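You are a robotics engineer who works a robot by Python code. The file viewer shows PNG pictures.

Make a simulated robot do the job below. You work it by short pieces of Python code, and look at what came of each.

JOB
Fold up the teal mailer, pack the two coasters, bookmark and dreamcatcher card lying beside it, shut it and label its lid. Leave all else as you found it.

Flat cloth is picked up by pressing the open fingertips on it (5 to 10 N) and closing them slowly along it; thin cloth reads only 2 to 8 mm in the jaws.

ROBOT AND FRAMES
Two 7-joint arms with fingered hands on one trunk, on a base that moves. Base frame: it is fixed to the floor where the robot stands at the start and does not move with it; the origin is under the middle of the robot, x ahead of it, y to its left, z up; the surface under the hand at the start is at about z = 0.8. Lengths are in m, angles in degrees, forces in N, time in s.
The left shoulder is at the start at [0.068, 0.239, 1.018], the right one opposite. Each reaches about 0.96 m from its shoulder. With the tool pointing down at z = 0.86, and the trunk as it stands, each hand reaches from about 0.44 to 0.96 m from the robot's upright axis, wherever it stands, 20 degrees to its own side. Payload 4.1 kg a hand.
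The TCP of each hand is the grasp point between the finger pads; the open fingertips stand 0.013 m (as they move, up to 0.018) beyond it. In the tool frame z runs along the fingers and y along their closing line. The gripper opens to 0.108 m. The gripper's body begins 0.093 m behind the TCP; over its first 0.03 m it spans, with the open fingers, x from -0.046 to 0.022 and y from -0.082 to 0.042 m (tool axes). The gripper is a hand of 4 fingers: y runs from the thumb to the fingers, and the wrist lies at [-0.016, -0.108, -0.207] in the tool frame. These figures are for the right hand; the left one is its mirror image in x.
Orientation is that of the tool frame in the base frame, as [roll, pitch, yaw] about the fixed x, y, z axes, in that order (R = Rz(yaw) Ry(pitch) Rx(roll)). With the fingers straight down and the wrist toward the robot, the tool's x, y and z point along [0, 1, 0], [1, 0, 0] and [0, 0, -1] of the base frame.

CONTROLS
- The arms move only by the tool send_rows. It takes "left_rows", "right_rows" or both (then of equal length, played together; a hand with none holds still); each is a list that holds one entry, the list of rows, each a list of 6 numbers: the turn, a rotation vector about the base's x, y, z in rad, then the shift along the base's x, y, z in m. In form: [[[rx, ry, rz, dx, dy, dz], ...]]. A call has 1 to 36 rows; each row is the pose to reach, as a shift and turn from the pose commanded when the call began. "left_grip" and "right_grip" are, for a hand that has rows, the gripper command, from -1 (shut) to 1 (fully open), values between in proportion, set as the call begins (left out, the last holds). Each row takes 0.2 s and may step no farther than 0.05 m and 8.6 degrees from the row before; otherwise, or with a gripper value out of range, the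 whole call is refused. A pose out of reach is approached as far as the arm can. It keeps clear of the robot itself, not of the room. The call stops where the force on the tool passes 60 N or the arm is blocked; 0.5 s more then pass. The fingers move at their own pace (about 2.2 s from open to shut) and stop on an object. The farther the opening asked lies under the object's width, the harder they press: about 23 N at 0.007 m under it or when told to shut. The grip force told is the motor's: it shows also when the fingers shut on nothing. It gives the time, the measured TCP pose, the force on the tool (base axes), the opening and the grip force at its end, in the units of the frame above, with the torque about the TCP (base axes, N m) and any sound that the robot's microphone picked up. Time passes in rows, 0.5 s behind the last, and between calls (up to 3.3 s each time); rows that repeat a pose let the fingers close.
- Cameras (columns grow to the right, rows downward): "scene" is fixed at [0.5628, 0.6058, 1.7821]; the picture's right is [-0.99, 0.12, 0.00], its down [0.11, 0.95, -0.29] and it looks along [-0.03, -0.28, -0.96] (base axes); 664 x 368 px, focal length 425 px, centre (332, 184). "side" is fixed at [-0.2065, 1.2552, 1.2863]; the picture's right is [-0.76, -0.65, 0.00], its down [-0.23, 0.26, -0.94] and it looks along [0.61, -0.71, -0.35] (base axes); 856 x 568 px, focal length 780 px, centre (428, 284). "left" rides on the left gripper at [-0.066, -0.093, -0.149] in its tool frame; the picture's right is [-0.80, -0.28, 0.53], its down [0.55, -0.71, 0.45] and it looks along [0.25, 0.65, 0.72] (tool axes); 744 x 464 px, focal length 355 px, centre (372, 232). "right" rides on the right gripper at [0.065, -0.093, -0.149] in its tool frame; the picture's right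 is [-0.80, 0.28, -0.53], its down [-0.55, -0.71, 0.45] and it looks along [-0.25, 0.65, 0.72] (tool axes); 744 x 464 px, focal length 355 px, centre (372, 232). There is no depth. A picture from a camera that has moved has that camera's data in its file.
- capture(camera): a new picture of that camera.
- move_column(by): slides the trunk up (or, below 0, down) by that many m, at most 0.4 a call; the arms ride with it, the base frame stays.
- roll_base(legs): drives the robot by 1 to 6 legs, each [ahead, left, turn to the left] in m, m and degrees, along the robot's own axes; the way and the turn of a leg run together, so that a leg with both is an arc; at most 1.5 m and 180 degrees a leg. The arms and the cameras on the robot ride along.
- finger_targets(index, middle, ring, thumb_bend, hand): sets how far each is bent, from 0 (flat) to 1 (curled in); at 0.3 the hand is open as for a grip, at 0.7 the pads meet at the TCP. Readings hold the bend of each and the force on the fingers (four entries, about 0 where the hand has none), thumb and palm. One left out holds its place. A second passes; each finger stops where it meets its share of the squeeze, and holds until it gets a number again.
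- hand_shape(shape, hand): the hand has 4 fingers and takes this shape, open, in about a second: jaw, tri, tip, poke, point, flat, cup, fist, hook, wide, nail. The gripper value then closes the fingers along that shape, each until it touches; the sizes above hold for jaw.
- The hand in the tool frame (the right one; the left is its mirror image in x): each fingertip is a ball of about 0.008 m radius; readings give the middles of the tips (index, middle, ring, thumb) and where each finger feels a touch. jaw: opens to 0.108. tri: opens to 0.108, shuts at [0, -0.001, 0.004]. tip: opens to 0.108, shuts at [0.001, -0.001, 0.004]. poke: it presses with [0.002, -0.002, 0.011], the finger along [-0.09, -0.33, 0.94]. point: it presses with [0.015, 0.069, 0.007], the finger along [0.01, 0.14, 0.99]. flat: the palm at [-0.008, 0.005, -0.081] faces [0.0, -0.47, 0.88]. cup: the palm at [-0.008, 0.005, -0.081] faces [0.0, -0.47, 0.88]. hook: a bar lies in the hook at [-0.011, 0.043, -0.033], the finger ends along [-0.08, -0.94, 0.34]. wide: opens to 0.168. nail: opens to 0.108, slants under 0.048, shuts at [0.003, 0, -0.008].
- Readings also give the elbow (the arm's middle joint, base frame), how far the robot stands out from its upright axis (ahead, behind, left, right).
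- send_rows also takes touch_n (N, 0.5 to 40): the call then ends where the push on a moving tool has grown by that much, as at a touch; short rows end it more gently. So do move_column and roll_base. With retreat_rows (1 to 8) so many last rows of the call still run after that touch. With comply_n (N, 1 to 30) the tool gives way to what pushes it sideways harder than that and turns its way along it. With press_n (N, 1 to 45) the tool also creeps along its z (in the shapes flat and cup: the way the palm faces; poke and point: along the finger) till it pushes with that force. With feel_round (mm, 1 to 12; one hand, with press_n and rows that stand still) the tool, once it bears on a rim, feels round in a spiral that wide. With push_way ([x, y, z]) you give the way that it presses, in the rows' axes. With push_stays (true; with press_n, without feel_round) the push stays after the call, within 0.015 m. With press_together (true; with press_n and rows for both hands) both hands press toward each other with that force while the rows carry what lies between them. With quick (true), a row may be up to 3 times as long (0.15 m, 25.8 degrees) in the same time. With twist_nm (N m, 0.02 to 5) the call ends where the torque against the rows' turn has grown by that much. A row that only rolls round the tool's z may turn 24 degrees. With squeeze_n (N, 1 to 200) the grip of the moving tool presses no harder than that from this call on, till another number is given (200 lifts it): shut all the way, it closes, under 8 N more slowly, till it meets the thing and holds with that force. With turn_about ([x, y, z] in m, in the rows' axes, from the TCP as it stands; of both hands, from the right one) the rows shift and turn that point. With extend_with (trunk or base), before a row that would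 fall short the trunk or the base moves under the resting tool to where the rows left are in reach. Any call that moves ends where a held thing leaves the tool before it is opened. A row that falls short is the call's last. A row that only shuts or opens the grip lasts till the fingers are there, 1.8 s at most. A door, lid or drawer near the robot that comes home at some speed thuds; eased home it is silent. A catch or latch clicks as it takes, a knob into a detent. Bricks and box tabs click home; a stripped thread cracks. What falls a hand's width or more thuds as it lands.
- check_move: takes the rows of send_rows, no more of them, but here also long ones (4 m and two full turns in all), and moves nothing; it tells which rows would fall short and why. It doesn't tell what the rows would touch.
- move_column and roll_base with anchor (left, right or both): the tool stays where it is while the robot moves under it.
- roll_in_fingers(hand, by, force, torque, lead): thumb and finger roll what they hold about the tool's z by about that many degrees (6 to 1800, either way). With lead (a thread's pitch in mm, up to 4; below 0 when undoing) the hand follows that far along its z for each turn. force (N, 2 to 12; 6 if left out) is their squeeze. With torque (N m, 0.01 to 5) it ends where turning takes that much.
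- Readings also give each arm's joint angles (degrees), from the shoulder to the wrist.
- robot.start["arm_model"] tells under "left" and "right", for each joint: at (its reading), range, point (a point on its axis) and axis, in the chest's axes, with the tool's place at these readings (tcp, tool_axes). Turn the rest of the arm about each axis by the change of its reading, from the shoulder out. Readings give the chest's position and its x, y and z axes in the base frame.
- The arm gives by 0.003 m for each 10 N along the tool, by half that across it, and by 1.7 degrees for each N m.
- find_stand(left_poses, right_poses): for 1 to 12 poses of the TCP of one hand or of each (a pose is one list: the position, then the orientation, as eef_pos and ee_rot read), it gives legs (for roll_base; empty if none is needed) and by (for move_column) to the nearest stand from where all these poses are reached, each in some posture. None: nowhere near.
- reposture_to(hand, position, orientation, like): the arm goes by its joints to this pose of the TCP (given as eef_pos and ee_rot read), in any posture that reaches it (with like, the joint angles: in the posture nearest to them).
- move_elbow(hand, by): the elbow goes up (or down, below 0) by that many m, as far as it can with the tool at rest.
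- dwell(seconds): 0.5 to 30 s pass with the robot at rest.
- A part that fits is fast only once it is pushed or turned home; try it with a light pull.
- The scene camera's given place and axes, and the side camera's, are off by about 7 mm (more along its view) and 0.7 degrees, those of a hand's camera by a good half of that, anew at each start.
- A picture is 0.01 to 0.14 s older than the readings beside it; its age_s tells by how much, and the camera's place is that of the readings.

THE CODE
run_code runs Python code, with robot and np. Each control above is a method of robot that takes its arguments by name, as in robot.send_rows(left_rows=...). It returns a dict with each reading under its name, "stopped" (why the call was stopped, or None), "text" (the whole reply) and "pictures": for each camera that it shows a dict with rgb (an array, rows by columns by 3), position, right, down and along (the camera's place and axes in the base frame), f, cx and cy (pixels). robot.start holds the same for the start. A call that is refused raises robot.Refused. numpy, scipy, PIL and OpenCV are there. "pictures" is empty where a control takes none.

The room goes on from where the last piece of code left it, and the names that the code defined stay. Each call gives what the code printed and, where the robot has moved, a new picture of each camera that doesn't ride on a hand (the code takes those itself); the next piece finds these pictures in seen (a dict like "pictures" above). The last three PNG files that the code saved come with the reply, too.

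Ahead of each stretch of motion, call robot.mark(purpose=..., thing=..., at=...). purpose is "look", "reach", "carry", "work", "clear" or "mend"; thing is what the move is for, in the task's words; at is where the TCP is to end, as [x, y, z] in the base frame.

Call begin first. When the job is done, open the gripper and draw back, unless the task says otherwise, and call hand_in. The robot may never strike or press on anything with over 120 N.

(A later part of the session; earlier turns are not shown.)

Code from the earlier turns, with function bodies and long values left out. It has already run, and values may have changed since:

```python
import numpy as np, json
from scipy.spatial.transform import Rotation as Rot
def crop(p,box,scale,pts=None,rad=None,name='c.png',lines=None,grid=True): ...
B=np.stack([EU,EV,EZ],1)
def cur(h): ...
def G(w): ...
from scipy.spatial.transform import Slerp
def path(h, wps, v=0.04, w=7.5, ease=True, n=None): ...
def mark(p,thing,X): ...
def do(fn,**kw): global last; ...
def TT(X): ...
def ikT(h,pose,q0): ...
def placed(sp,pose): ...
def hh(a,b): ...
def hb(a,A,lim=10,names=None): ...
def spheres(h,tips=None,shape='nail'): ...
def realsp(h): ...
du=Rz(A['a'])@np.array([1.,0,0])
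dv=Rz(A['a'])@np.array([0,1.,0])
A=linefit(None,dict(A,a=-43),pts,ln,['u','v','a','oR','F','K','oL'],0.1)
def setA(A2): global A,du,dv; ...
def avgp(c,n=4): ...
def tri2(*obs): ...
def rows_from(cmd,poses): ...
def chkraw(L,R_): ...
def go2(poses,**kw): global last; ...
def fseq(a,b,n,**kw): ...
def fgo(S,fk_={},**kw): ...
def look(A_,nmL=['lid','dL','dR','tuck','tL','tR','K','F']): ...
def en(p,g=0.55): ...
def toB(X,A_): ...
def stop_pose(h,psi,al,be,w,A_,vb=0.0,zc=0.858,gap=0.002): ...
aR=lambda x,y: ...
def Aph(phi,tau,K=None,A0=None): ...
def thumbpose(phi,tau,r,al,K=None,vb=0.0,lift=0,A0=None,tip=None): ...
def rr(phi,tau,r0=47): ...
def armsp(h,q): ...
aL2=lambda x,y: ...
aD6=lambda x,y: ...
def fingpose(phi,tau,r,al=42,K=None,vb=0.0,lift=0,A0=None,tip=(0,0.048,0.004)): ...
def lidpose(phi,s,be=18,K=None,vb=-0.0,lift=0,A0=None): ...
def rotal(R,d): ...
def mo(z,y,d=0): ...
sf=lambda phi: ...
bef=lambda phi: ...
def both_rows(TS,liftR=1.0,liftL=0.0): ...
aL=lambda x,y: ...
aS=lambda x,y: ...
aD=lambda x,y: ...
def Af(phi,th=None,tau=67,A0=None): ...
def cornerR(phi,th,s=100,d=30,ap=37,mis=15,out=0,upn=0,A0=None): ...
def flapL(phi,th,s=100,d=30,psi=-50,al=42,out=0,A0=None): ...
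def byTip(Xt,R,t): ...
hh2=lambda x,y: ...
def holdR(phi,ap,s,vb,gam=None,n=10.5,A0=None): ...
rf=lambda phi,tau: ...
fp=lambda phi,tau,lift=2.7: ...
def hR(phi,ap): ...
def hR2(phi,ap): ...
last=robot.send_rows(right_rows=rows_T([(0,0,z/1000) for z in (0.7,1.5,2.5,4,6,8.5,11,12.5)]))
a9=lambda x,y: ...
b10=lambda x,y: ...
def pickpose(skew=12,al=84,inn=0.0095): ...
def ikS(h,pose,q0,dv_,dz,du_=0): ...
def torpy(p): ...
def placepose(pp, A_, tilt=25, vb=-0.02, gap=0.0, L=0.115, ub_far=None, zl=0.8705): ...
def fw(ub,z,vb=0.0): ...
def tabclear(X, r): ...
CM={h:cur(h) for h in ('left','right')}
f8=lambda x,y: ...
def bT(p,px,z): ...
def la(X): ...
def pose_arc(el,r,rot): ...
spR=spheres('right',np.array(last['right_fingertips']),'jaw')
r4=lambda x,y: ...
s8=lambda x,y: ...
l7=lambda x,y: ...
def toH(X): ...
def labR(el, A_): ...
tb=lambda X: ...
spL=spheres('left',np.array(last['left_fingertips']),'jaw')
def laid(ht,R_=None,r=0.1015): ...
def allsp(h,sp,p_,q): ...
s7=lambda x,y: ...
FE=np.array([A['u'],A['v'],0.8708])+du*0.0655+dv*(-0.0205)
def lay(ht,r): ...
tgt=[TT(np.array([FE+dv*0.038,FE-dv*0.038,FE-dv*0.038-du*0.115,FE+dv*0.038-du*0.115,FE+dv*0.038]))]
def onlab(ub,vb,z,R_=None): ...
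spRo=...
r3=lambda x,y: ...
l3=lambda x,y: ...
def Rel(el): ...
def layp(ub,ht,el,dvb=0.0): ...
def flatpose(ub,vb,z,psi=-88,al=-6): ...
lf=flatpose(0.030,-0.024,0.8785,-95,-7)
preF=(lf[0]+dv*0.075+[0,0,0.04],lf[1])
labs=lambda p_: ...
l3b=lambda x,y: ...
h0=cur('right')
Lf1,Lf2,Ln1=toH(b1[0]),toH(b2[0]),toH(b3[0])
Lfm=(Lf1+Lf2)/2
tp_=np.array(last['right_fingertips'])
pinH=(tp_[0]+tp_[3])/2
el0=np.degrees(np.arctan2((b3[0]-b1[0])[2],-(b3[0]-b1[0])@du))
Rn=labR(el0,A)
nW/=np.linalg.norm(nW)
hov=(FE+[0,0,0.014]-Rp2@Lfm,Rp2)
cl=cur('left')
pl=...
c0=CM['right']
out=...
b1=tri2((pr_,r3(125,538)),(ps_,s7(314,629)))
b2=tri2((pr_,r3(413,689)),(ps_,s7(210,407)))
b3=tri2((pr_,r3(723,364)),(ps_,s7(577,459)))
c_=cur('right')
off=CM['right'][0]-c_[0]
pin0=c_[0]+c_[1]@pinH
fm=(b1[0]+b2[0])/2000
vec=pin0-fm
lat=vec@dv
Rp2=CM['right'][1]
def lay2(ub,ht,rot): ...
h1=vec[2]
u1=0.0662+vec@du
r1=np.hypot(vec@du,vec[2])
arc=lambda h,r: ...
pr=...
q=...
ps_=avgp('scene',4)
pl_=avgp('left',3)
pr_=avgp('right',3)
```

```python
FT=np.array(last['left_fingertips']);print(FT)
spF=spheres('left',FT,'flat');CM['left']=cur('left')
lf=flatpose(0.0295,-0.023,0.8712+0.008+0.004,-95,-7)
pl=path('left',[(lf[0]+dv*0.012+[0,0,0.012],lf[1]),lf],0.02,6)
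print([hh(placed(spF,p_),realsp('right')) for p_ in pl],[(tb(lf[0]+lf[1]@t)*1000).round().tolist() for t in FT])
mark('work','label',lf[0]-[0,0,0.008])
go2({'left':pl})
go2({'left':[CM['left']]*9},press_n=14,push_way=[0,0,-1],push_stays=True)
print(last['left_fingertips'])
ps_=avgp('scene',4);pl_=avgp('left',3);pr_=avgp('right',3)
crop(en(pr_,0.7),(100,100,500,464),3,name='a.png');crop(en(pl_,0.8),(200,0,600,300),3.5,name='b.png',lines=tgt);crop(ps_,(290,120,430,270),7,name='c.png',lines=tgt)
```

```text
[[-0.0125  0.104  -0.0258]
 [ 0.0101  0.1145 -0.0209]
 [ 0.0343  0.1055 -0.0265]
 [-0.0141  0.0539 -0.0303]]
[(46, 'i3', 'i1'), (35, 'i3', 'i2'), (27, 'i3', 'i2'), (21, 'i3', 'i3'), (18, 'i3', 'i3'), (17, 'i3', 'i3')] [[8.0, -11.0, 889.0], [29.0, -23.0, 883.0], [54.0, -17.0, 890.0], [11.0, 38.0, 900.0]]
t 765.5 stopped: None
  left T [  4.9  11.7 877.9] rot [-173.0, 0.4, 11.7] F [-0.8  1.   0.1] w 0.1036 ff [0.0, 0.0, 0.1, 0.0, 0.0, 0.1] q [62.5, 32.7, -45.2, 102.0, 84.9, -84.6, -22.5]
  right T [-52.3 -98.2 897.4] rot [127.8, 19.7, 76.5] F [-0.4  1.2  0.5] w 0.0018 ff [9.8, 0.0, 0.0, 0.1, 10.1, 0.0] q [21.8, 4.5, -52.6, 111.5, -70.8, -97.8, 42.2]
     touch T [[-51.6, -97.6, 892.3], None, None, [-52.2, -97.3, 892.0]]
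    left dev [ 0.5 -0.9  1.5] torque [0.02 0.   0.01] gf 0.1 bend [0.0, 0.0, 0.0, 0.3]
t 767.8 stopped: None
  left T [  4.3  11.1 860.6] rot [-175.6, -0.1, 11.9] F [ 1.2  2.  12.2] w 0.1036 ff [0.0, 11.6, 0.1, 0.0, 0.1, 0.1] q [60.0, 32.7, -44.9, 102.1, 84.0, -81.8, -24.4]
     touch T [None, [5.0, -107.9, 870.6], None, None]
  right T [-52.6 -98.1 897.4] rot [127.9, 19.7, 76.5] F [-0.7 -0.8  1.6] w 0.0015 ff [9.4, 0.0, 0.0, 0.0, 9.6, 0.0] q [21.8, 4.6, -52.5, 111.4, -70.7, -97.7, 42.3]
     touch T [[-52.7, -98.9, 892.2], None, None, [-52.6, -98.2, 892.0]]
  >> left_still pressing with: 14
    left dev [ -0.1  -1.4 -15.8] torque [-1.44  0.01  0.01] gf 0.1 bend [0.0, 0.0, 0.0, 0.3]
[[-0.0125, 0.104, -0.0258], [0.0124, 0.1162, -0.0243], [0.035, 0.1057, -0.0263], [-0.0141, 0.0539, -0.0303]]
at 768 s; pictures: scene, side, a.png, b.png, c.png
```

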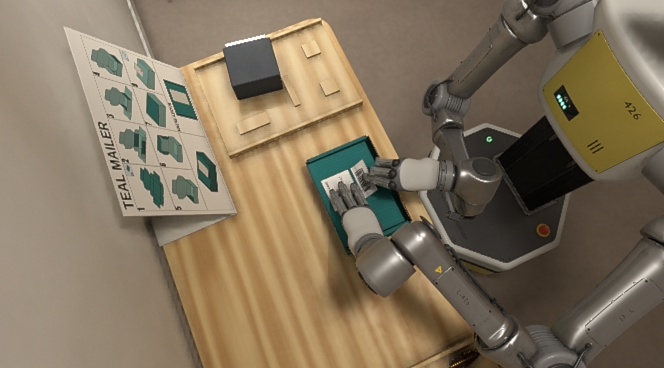

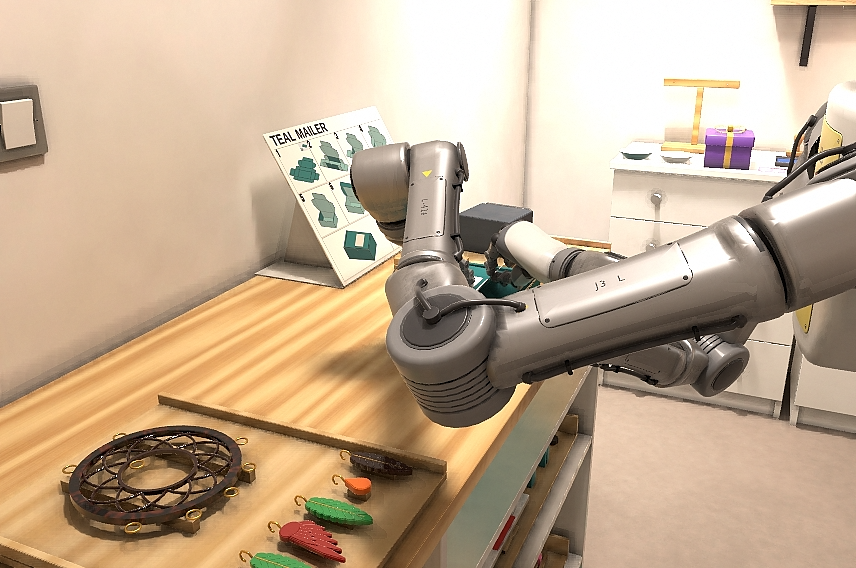

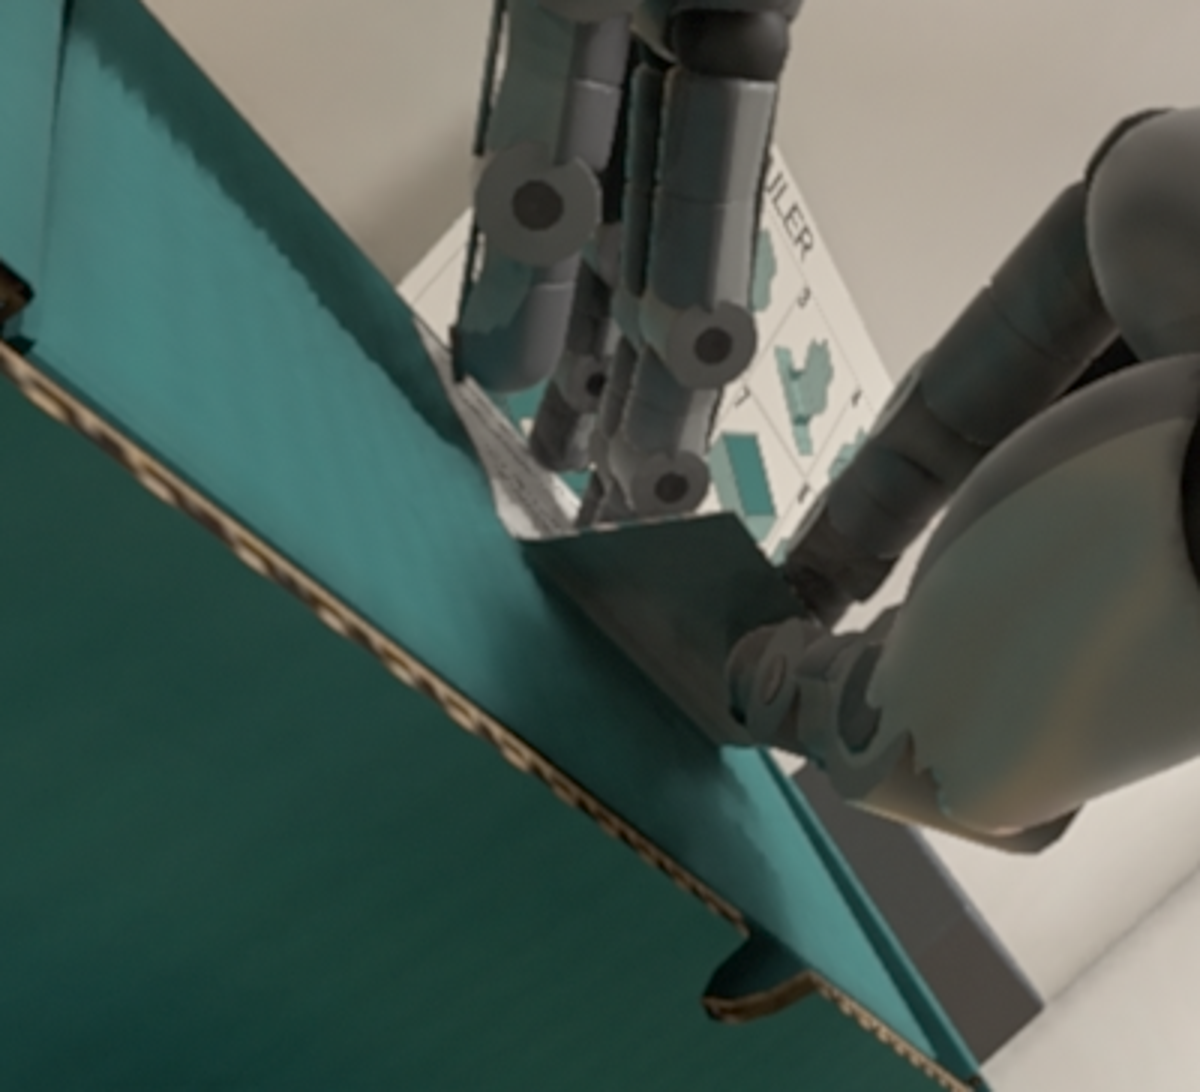

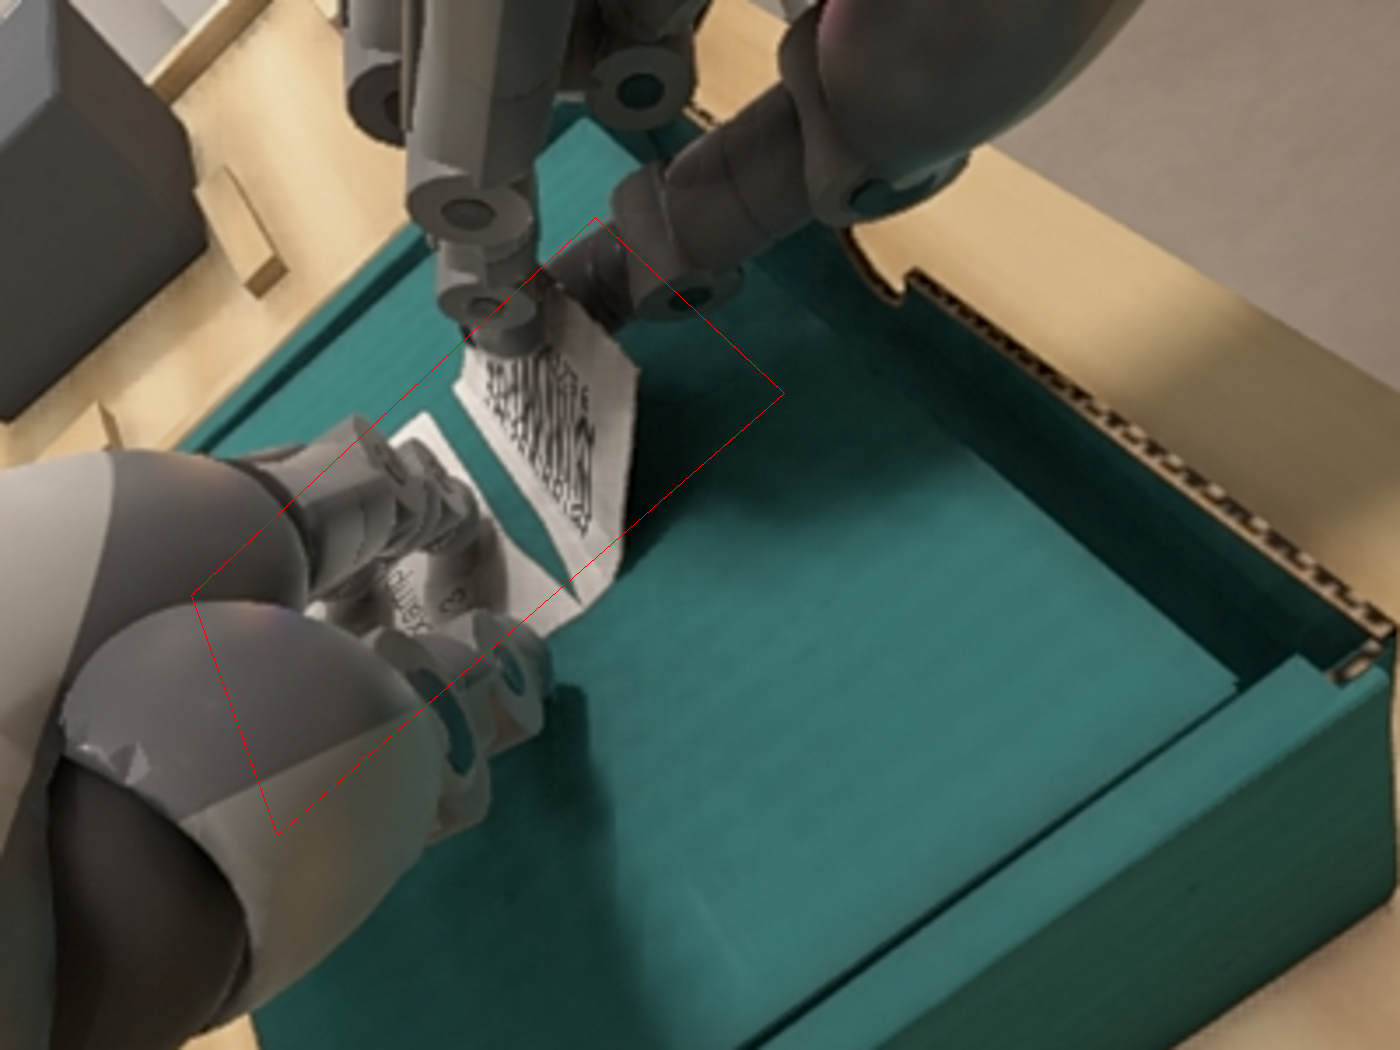

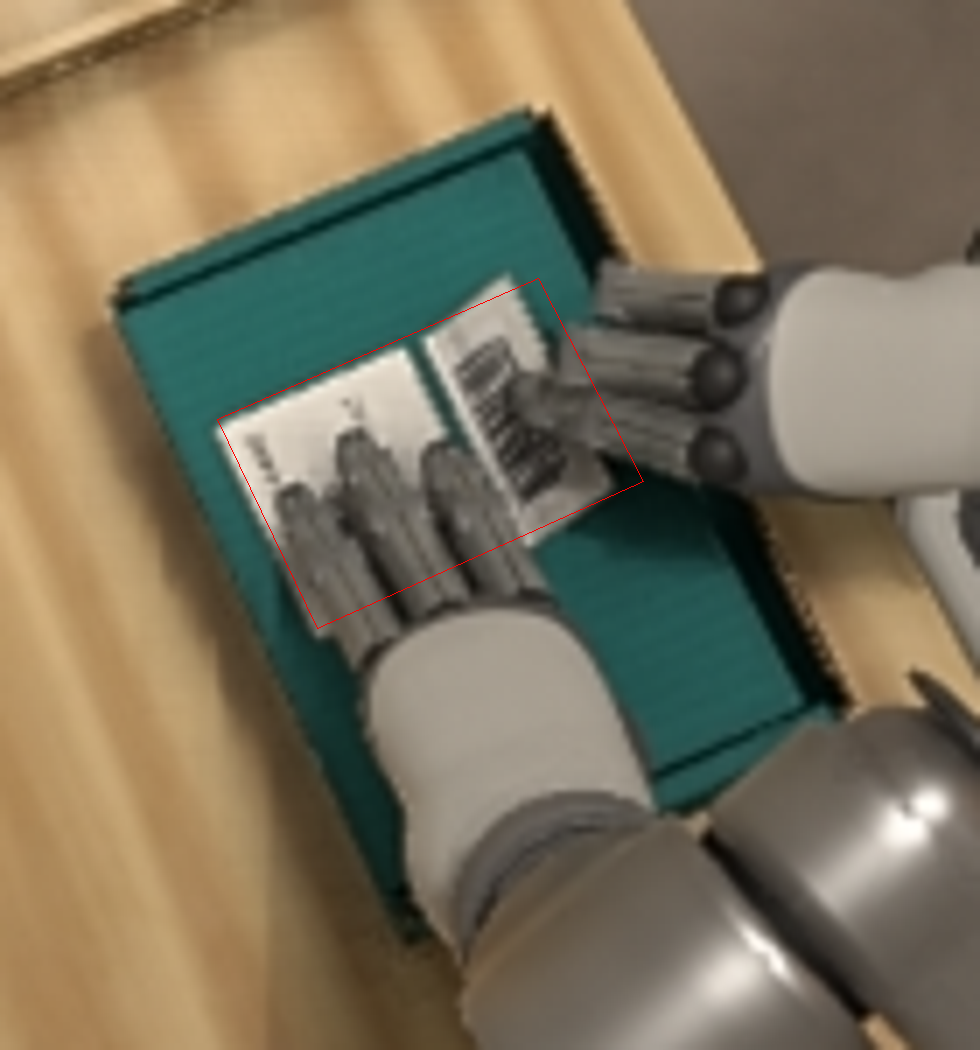

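```python
do('finger_targets',index=0.16,ring=0.14,hand='left')
print(last['left_fingertips'],last['left_bend'])
print(last['text'][:1200])
```

```text
t 769.1 stopped: None
  left T [  6.9   9.7 861.3] rot [-175.9, -0.1, 11.9] F [-0.9  2.2 13.8] w 0.0321 ff [3.3, 6.2, 4.4, 0.0, 0.1, 0.0] q [60.0, 32.7, -44.8, 102.0, 84.0, -81.7, -24.5]
     touch T [[-14.8, -89.2, 870.0], [7.1, -107.4, 869.8], [30.2, -95.5, 870.5], None]
  right T [-52.6 -98.1 897.5] rot [127.9, 19.7, 76.4] F [ 0.3 -0.1 -0.5] w 0.0015 ff [9.4, 0.0, 0.0, 0.0, 9.5, 0.0] q [21.8, 4.6, -52.5, 111.3, -70.7, -97.7, 42.3]
     touch T [[-51.8, -97.7, 892.4], None, None, [-52.7, -98.0, 891.6]]
[[-0.0133, 0.1003, -0.0214], [0.011, 0.1161, -0.0229], [0.0317, 0.1021, -0.0225], [-0.0141, 0.0539, -0.0303]] [0.03, 0.0, 0.03, 0.3]
time: 769.1
left_eef_pos: [0.468, 0.4629, 0.8613]
left_ee_rot: [-175.9, -0.1, 11.9]
left_contact_force: [-1.5, 1.8, 13.8]
left_mean force: [-0.26, 1.92, 13.31]
left_wrist_torque: [-1.46, -0.47, 0.04]
left_gripper_width: 0.0321
left_gripper_force: 7.1
left_shape: fingers
left_bend: [0.03, 0.0, 0.03, 0.3]
left_finger forces: [3.3, 6.2, 4.4, 0.0, 0.1, 0.0]
left_fingertips: [[-0.0133, 0.1003, -0.0214], [0.011, 0.1161, -0.0229], [0.0317, 0.1021, -0.0225], [-0.0141, 0.0539, -0.0303]]
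left_touch: [[-0.0131, 0.0995, -0.0159], [0.0103, 0.1157, -0.0168], [0.0323, 0.1019, -0.0165], -]
left_joint angles: [60.0, 32.7, -44.8, 102.0, 84.0, -81.7, -24.5]
left_elbow: [0.1908, 0.7485, 0.9811]
right_eef_pos: [0.4423, 0.3425, 0.8975]
right_ee_rot: [127.9, 19.7, 76.4]
right_contact_force: [0.3, 0.0, -0.5]
right_mean force: [0.37, -0.13, -0.32]
right_wrist_torque: [0.01, 0.02, -0.03]
right_gripper_width: 0.0015
right_gripper_force: 12.3
right_shape: tip
right_bend: [0.71, 1.0, 1.0, 0.68]
right_finger forces: [9.4, 0.0, 0.0, 0.0, 9.5, 0.0]
right_fingertips: [[0.0024, 0.0009, 0.0037], [-0.0091, -0.0017, -0.0643], [-0.0263, -0.0045, -0.071], [0.0014, -0.0104, 0.0018]]
right_touch: [[0.0024, -0.0033, 0.0032
at 769 s; pictures: scene, side
```

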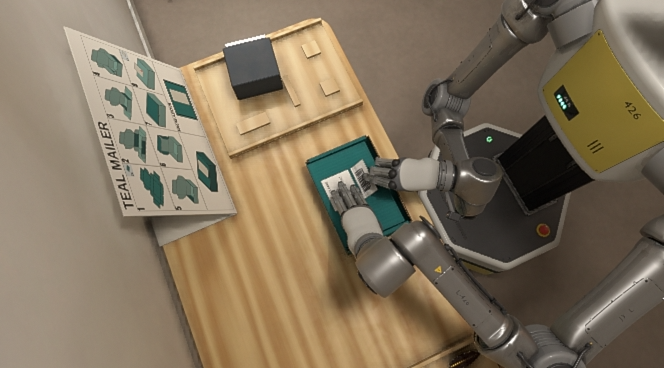

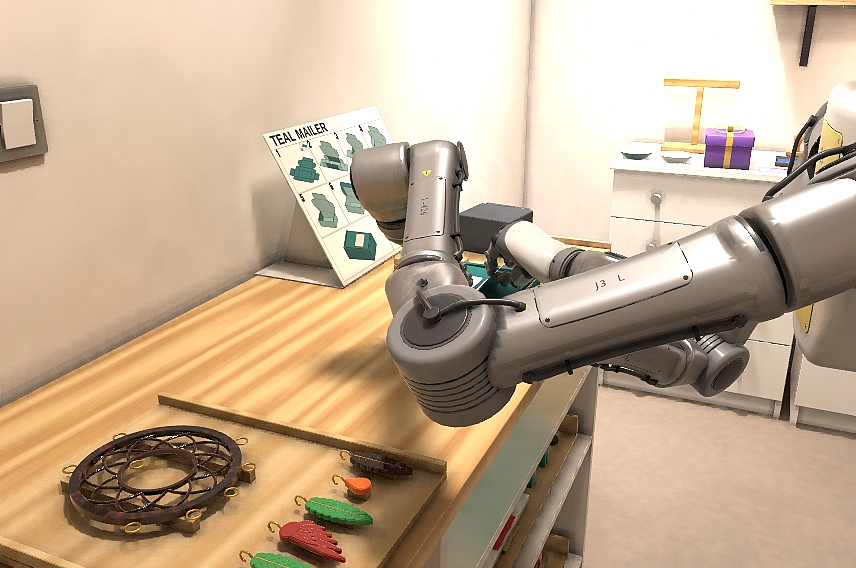

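```python
c0=CM['right']
spRs=spheres('right',np.array([[0.001,0.012,0.004],[-0.0107,-0.0037,-0.0517],[-0.0273,-0.0083,-0.0595],[-0.0005,-0.0145,0.003]]),'jaw')
pr=[(c0[0]-du*d+[0,0,z],c0[1]) for d,z in ((0,0),(0.001,0),(0.004,-0.001),(0.008,-0.002),(0.012,-0.002))]
print([hb(placed(spRs,p_),A,25,['lid','F']) for p_ in pr[::2]],(pr[-1][0]+c0[1]@np.array([-0.0005,-0.0145,0.003]))*1000)
mark('clear','label',c0[0]-du*0.05)
go2({'right':pr+[pr[-1]]},right_grip=G(0.008))
print(last['right_fingertips'],np.array(last.get('right_mean force',[0,0,0]))@B)
ps_=avgp('scene',4);pl_=avgp('left',3);pr_=avgp('right',3)
crop(en(pr_,0.7),(100,100,500,464),3,name='a.png');crop(en(pl_,0.8),(200,0,600,300),3.5,name='b.png',lines=tgt);crop(ps_,(290,120,430,270),7,name='c.png',lines=tgt)
```

```text
[{'lid': (10, 't2'), 'F': (18, 't2')}, {'lid': (9, 't2'), 'F': (14, 't2')}, {'lid': (8, 't2'), 'F': (8, 't2')}] [-72.89448644 -99.36103051 884.47405229]
t 771.6 stopped: None
  left T [  4.8   9.1 862.3] rot [-176.0, -0.2, 11.4] F [-3.   0.9 13.7] w 0.0321 ff [2.8, 5.5, 5.5, 0.0, 0.0, 0.0] q [60.0, 32.7, -44.8, 102.1, 84.3, -81.8, -24.8]
     touch T [[-19.2, -90.2, 871.4], [2.7, -109.8, 870.9], [28.5, -97.9, 871.9], None]
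  right T [-63.7 -98.8 895.6] rot [127.9, 19.7, 76.5] F [ 2.4  0.  -1.5] w 0.0068 ff [0.0, 0.0, 0.1, 0.0, 0.3, 0.0] q [20.8, 4.5, -53.5, 112.5, -71.9, -98.2, 41.8]
     touch T [None, None, None, [-66.3, -98.1, 890.0]]
    right dev [ 1.2 -0.4 -1.3] torque [-0.02 -0.03  0.02] gf 0.0 bend [0.71, 1.0, 1.0, 0.65]
[[0.0027, 0.0044, 0.0035], [-0.0097, -0.0024, -0.063], [-0.0263, -0.0045, -0.071], [0.0011, -0.0138, 0.003]] [0. 0. 0.]
at 772 s; pictures: scene, side, a.png, b.png, c.png
```

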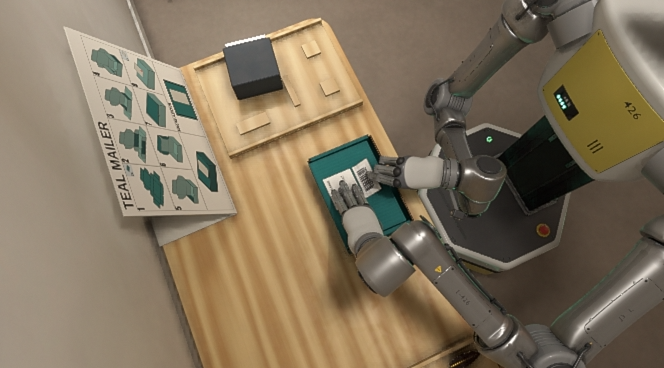

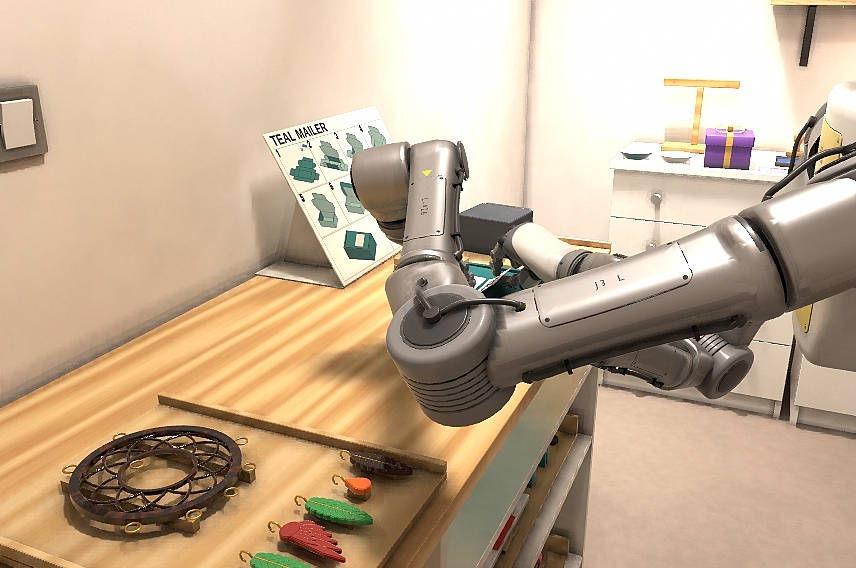

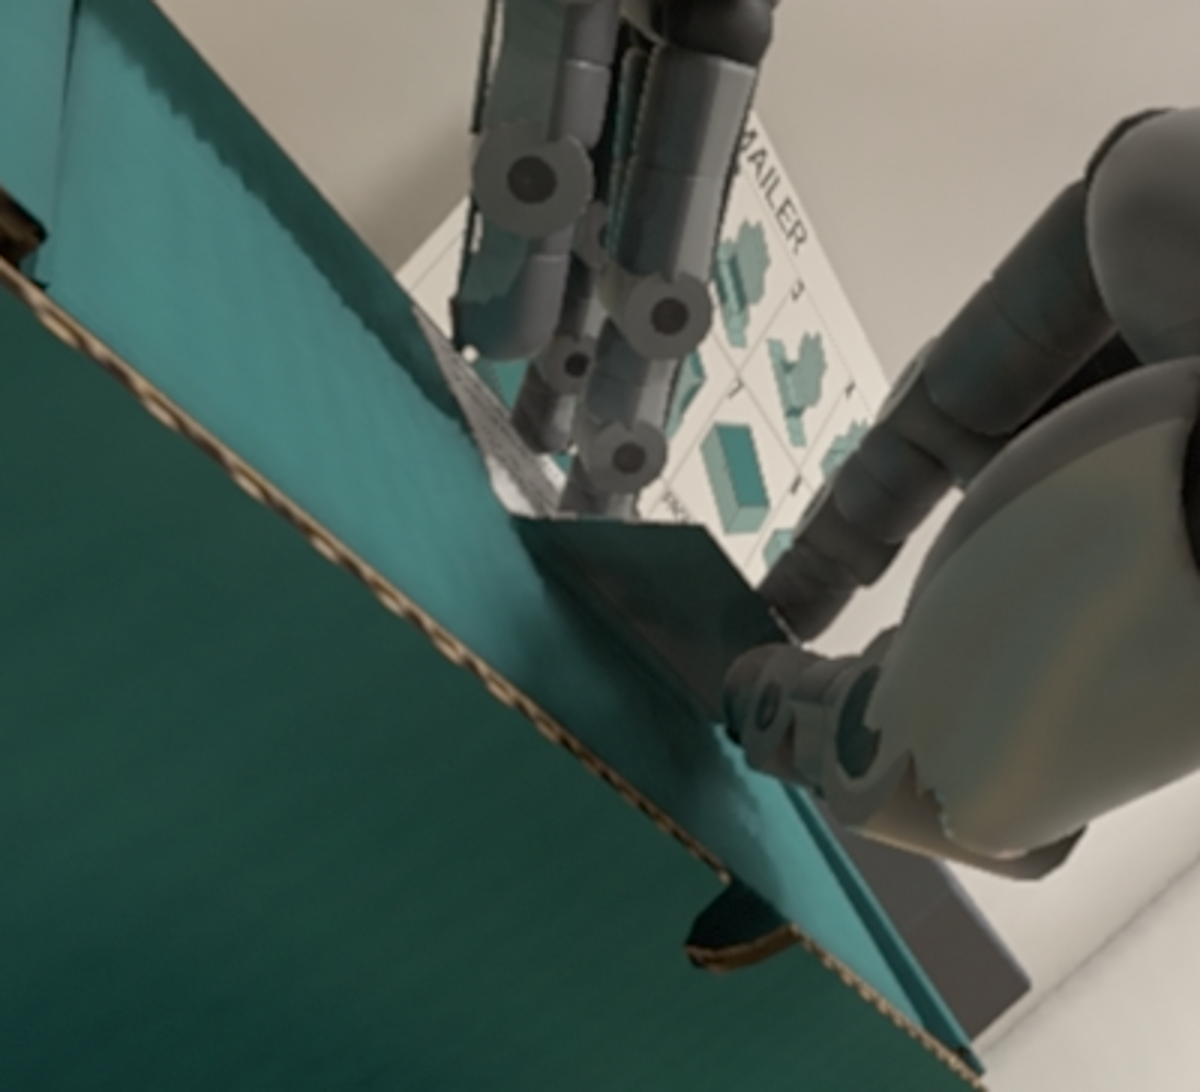

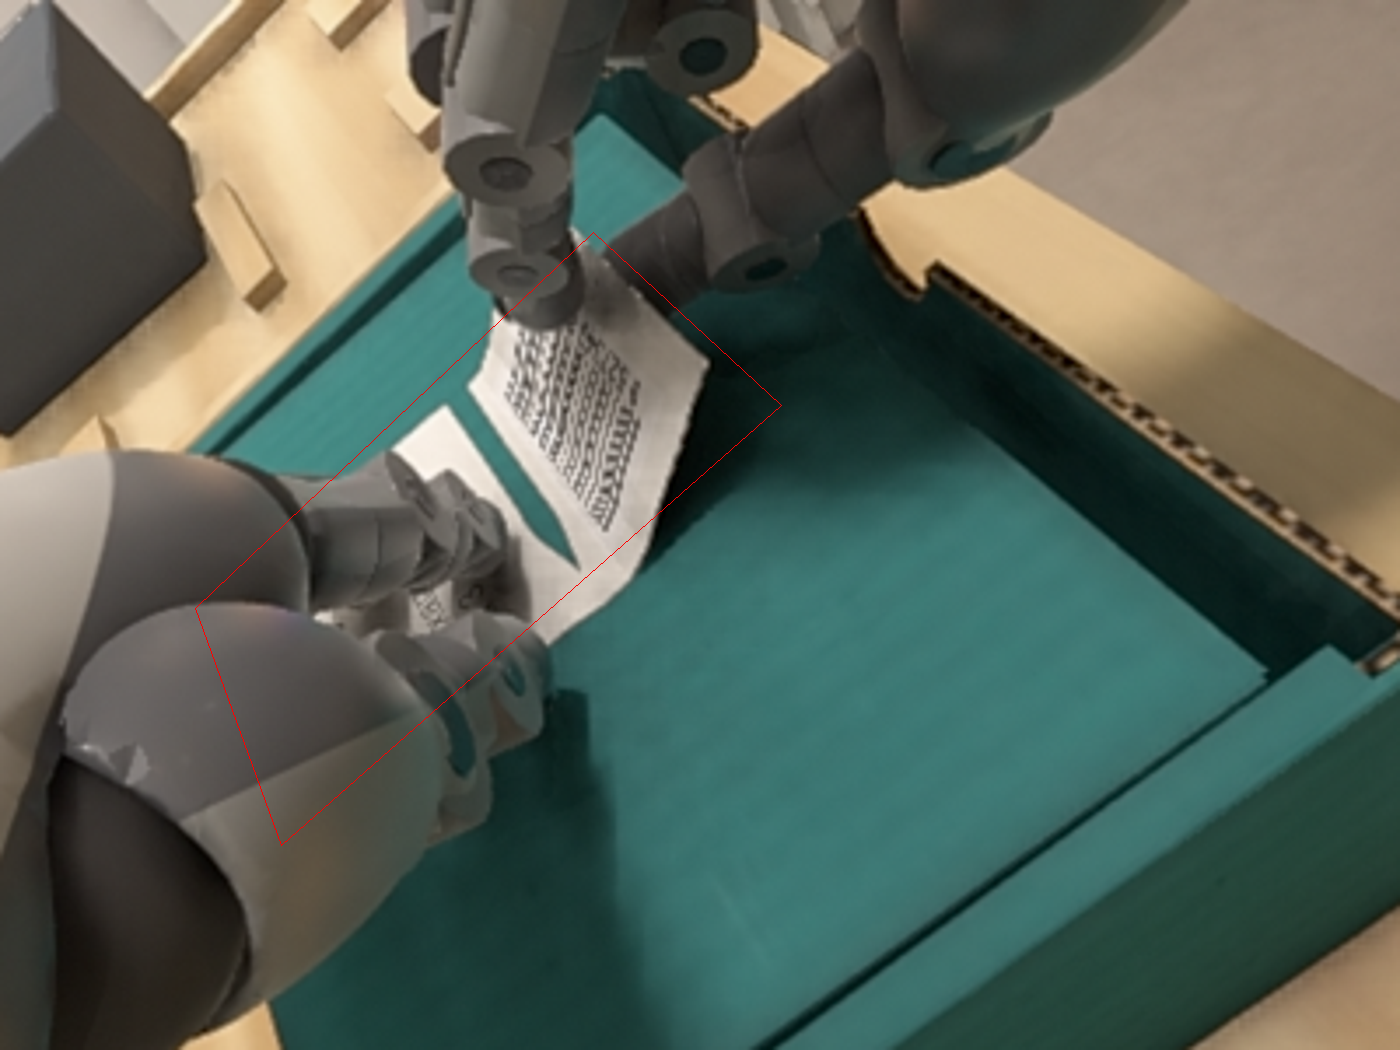

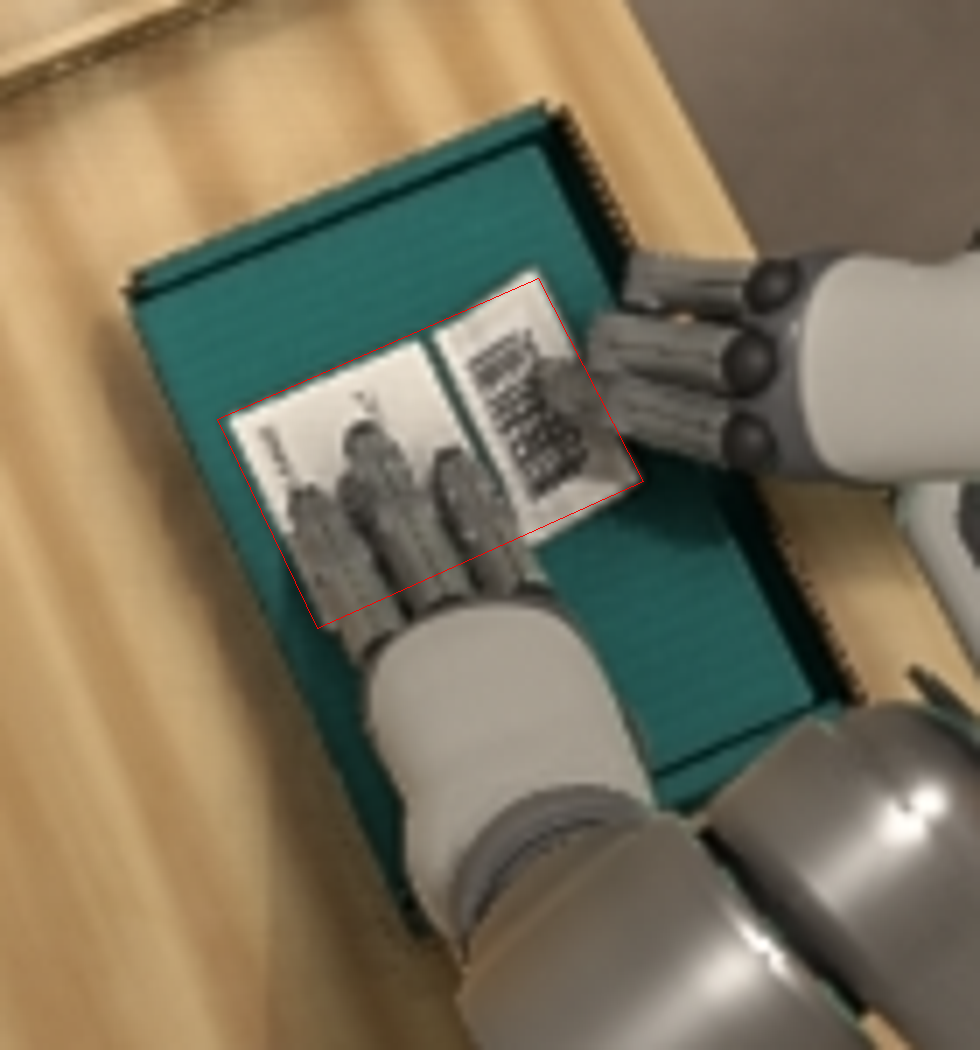

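```python
A['u']-=0.005;setA(A)
c0=CM['right']
pr=[(c0[0]-du*d+[0,0,z],c0[1]) for d,z in ((0.003,0),(0.006,0.0005),(0.009,0.001),(0.012,0.002))]
print([hb(placed(spRs,p_),A,25,['lid','F']) for p_ in pr[::1]])
go2({'right':pr})
print(last['right_fingertips'])
ps_=avgp('scene',4);pl_=avgp('left',3);pr_=avgp('right',3)
crop(en(pr_,0.7),(100,100,500,464),3,name='a.png');crop(en(pl_,0.8),(200,0,600,300),3.5,name='b.png',lines=tgt);crop(ps_,(290,120,430,270),7,name='c.png',lines=tgt)
```

```text
[{'lid': (8, 't2'), 'F': (9, 't2')}, {'lid': (9, 't2'), 'F': (8, 't2')}, {'lid': (10, 't3'), 'F': (7, 't2')}, {'lid': (11, 't3'), 'F': (7, 't2')}]
t 772.8 stopped: None
  left T [  4.3   8.9 862.3] rot [-175.8, -0.2, 11.1] F [-3.8  0.7 14. ] w 0.032 ff [2.8, 6.0, 5.1, 0.0, 0.0, 0.0] q [60.0, 32.6, -44.9, 101.9, 84.4, -81.8, -25.1]
     touch T [[-19.3, -89.7, 871.5], [2.2, -109.2, 871.8], [26.9, -97.8, 871.7], None]
  right T [-75.5 -98.6 897.6] rot [127.9, 19.7, 76.5] F [ 0.6 -0.2  0.3] w 0.0095 ff [0.1, 0.0, 0.1, 0.0, 0.1, 0.0] q [20.3, 4.8, -54.8, 114.1, -72.7, -99.6, 41.0]
    right dev [ 1.3  0.  -1.3] torque [0.03 0.01 0.03] gf 0.0 bend [0.7, 0.98, 0.99, 0.65]
[[0.002, 0.0084, 0.004], [-0.0093, -0.0012, -0.0593], [-0.0259, -0.006, -0.0658], [0.0002, -0.0134, 0.0021]]
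at 773 s; pictures: scene, side, a.png, b.png, c.png
```

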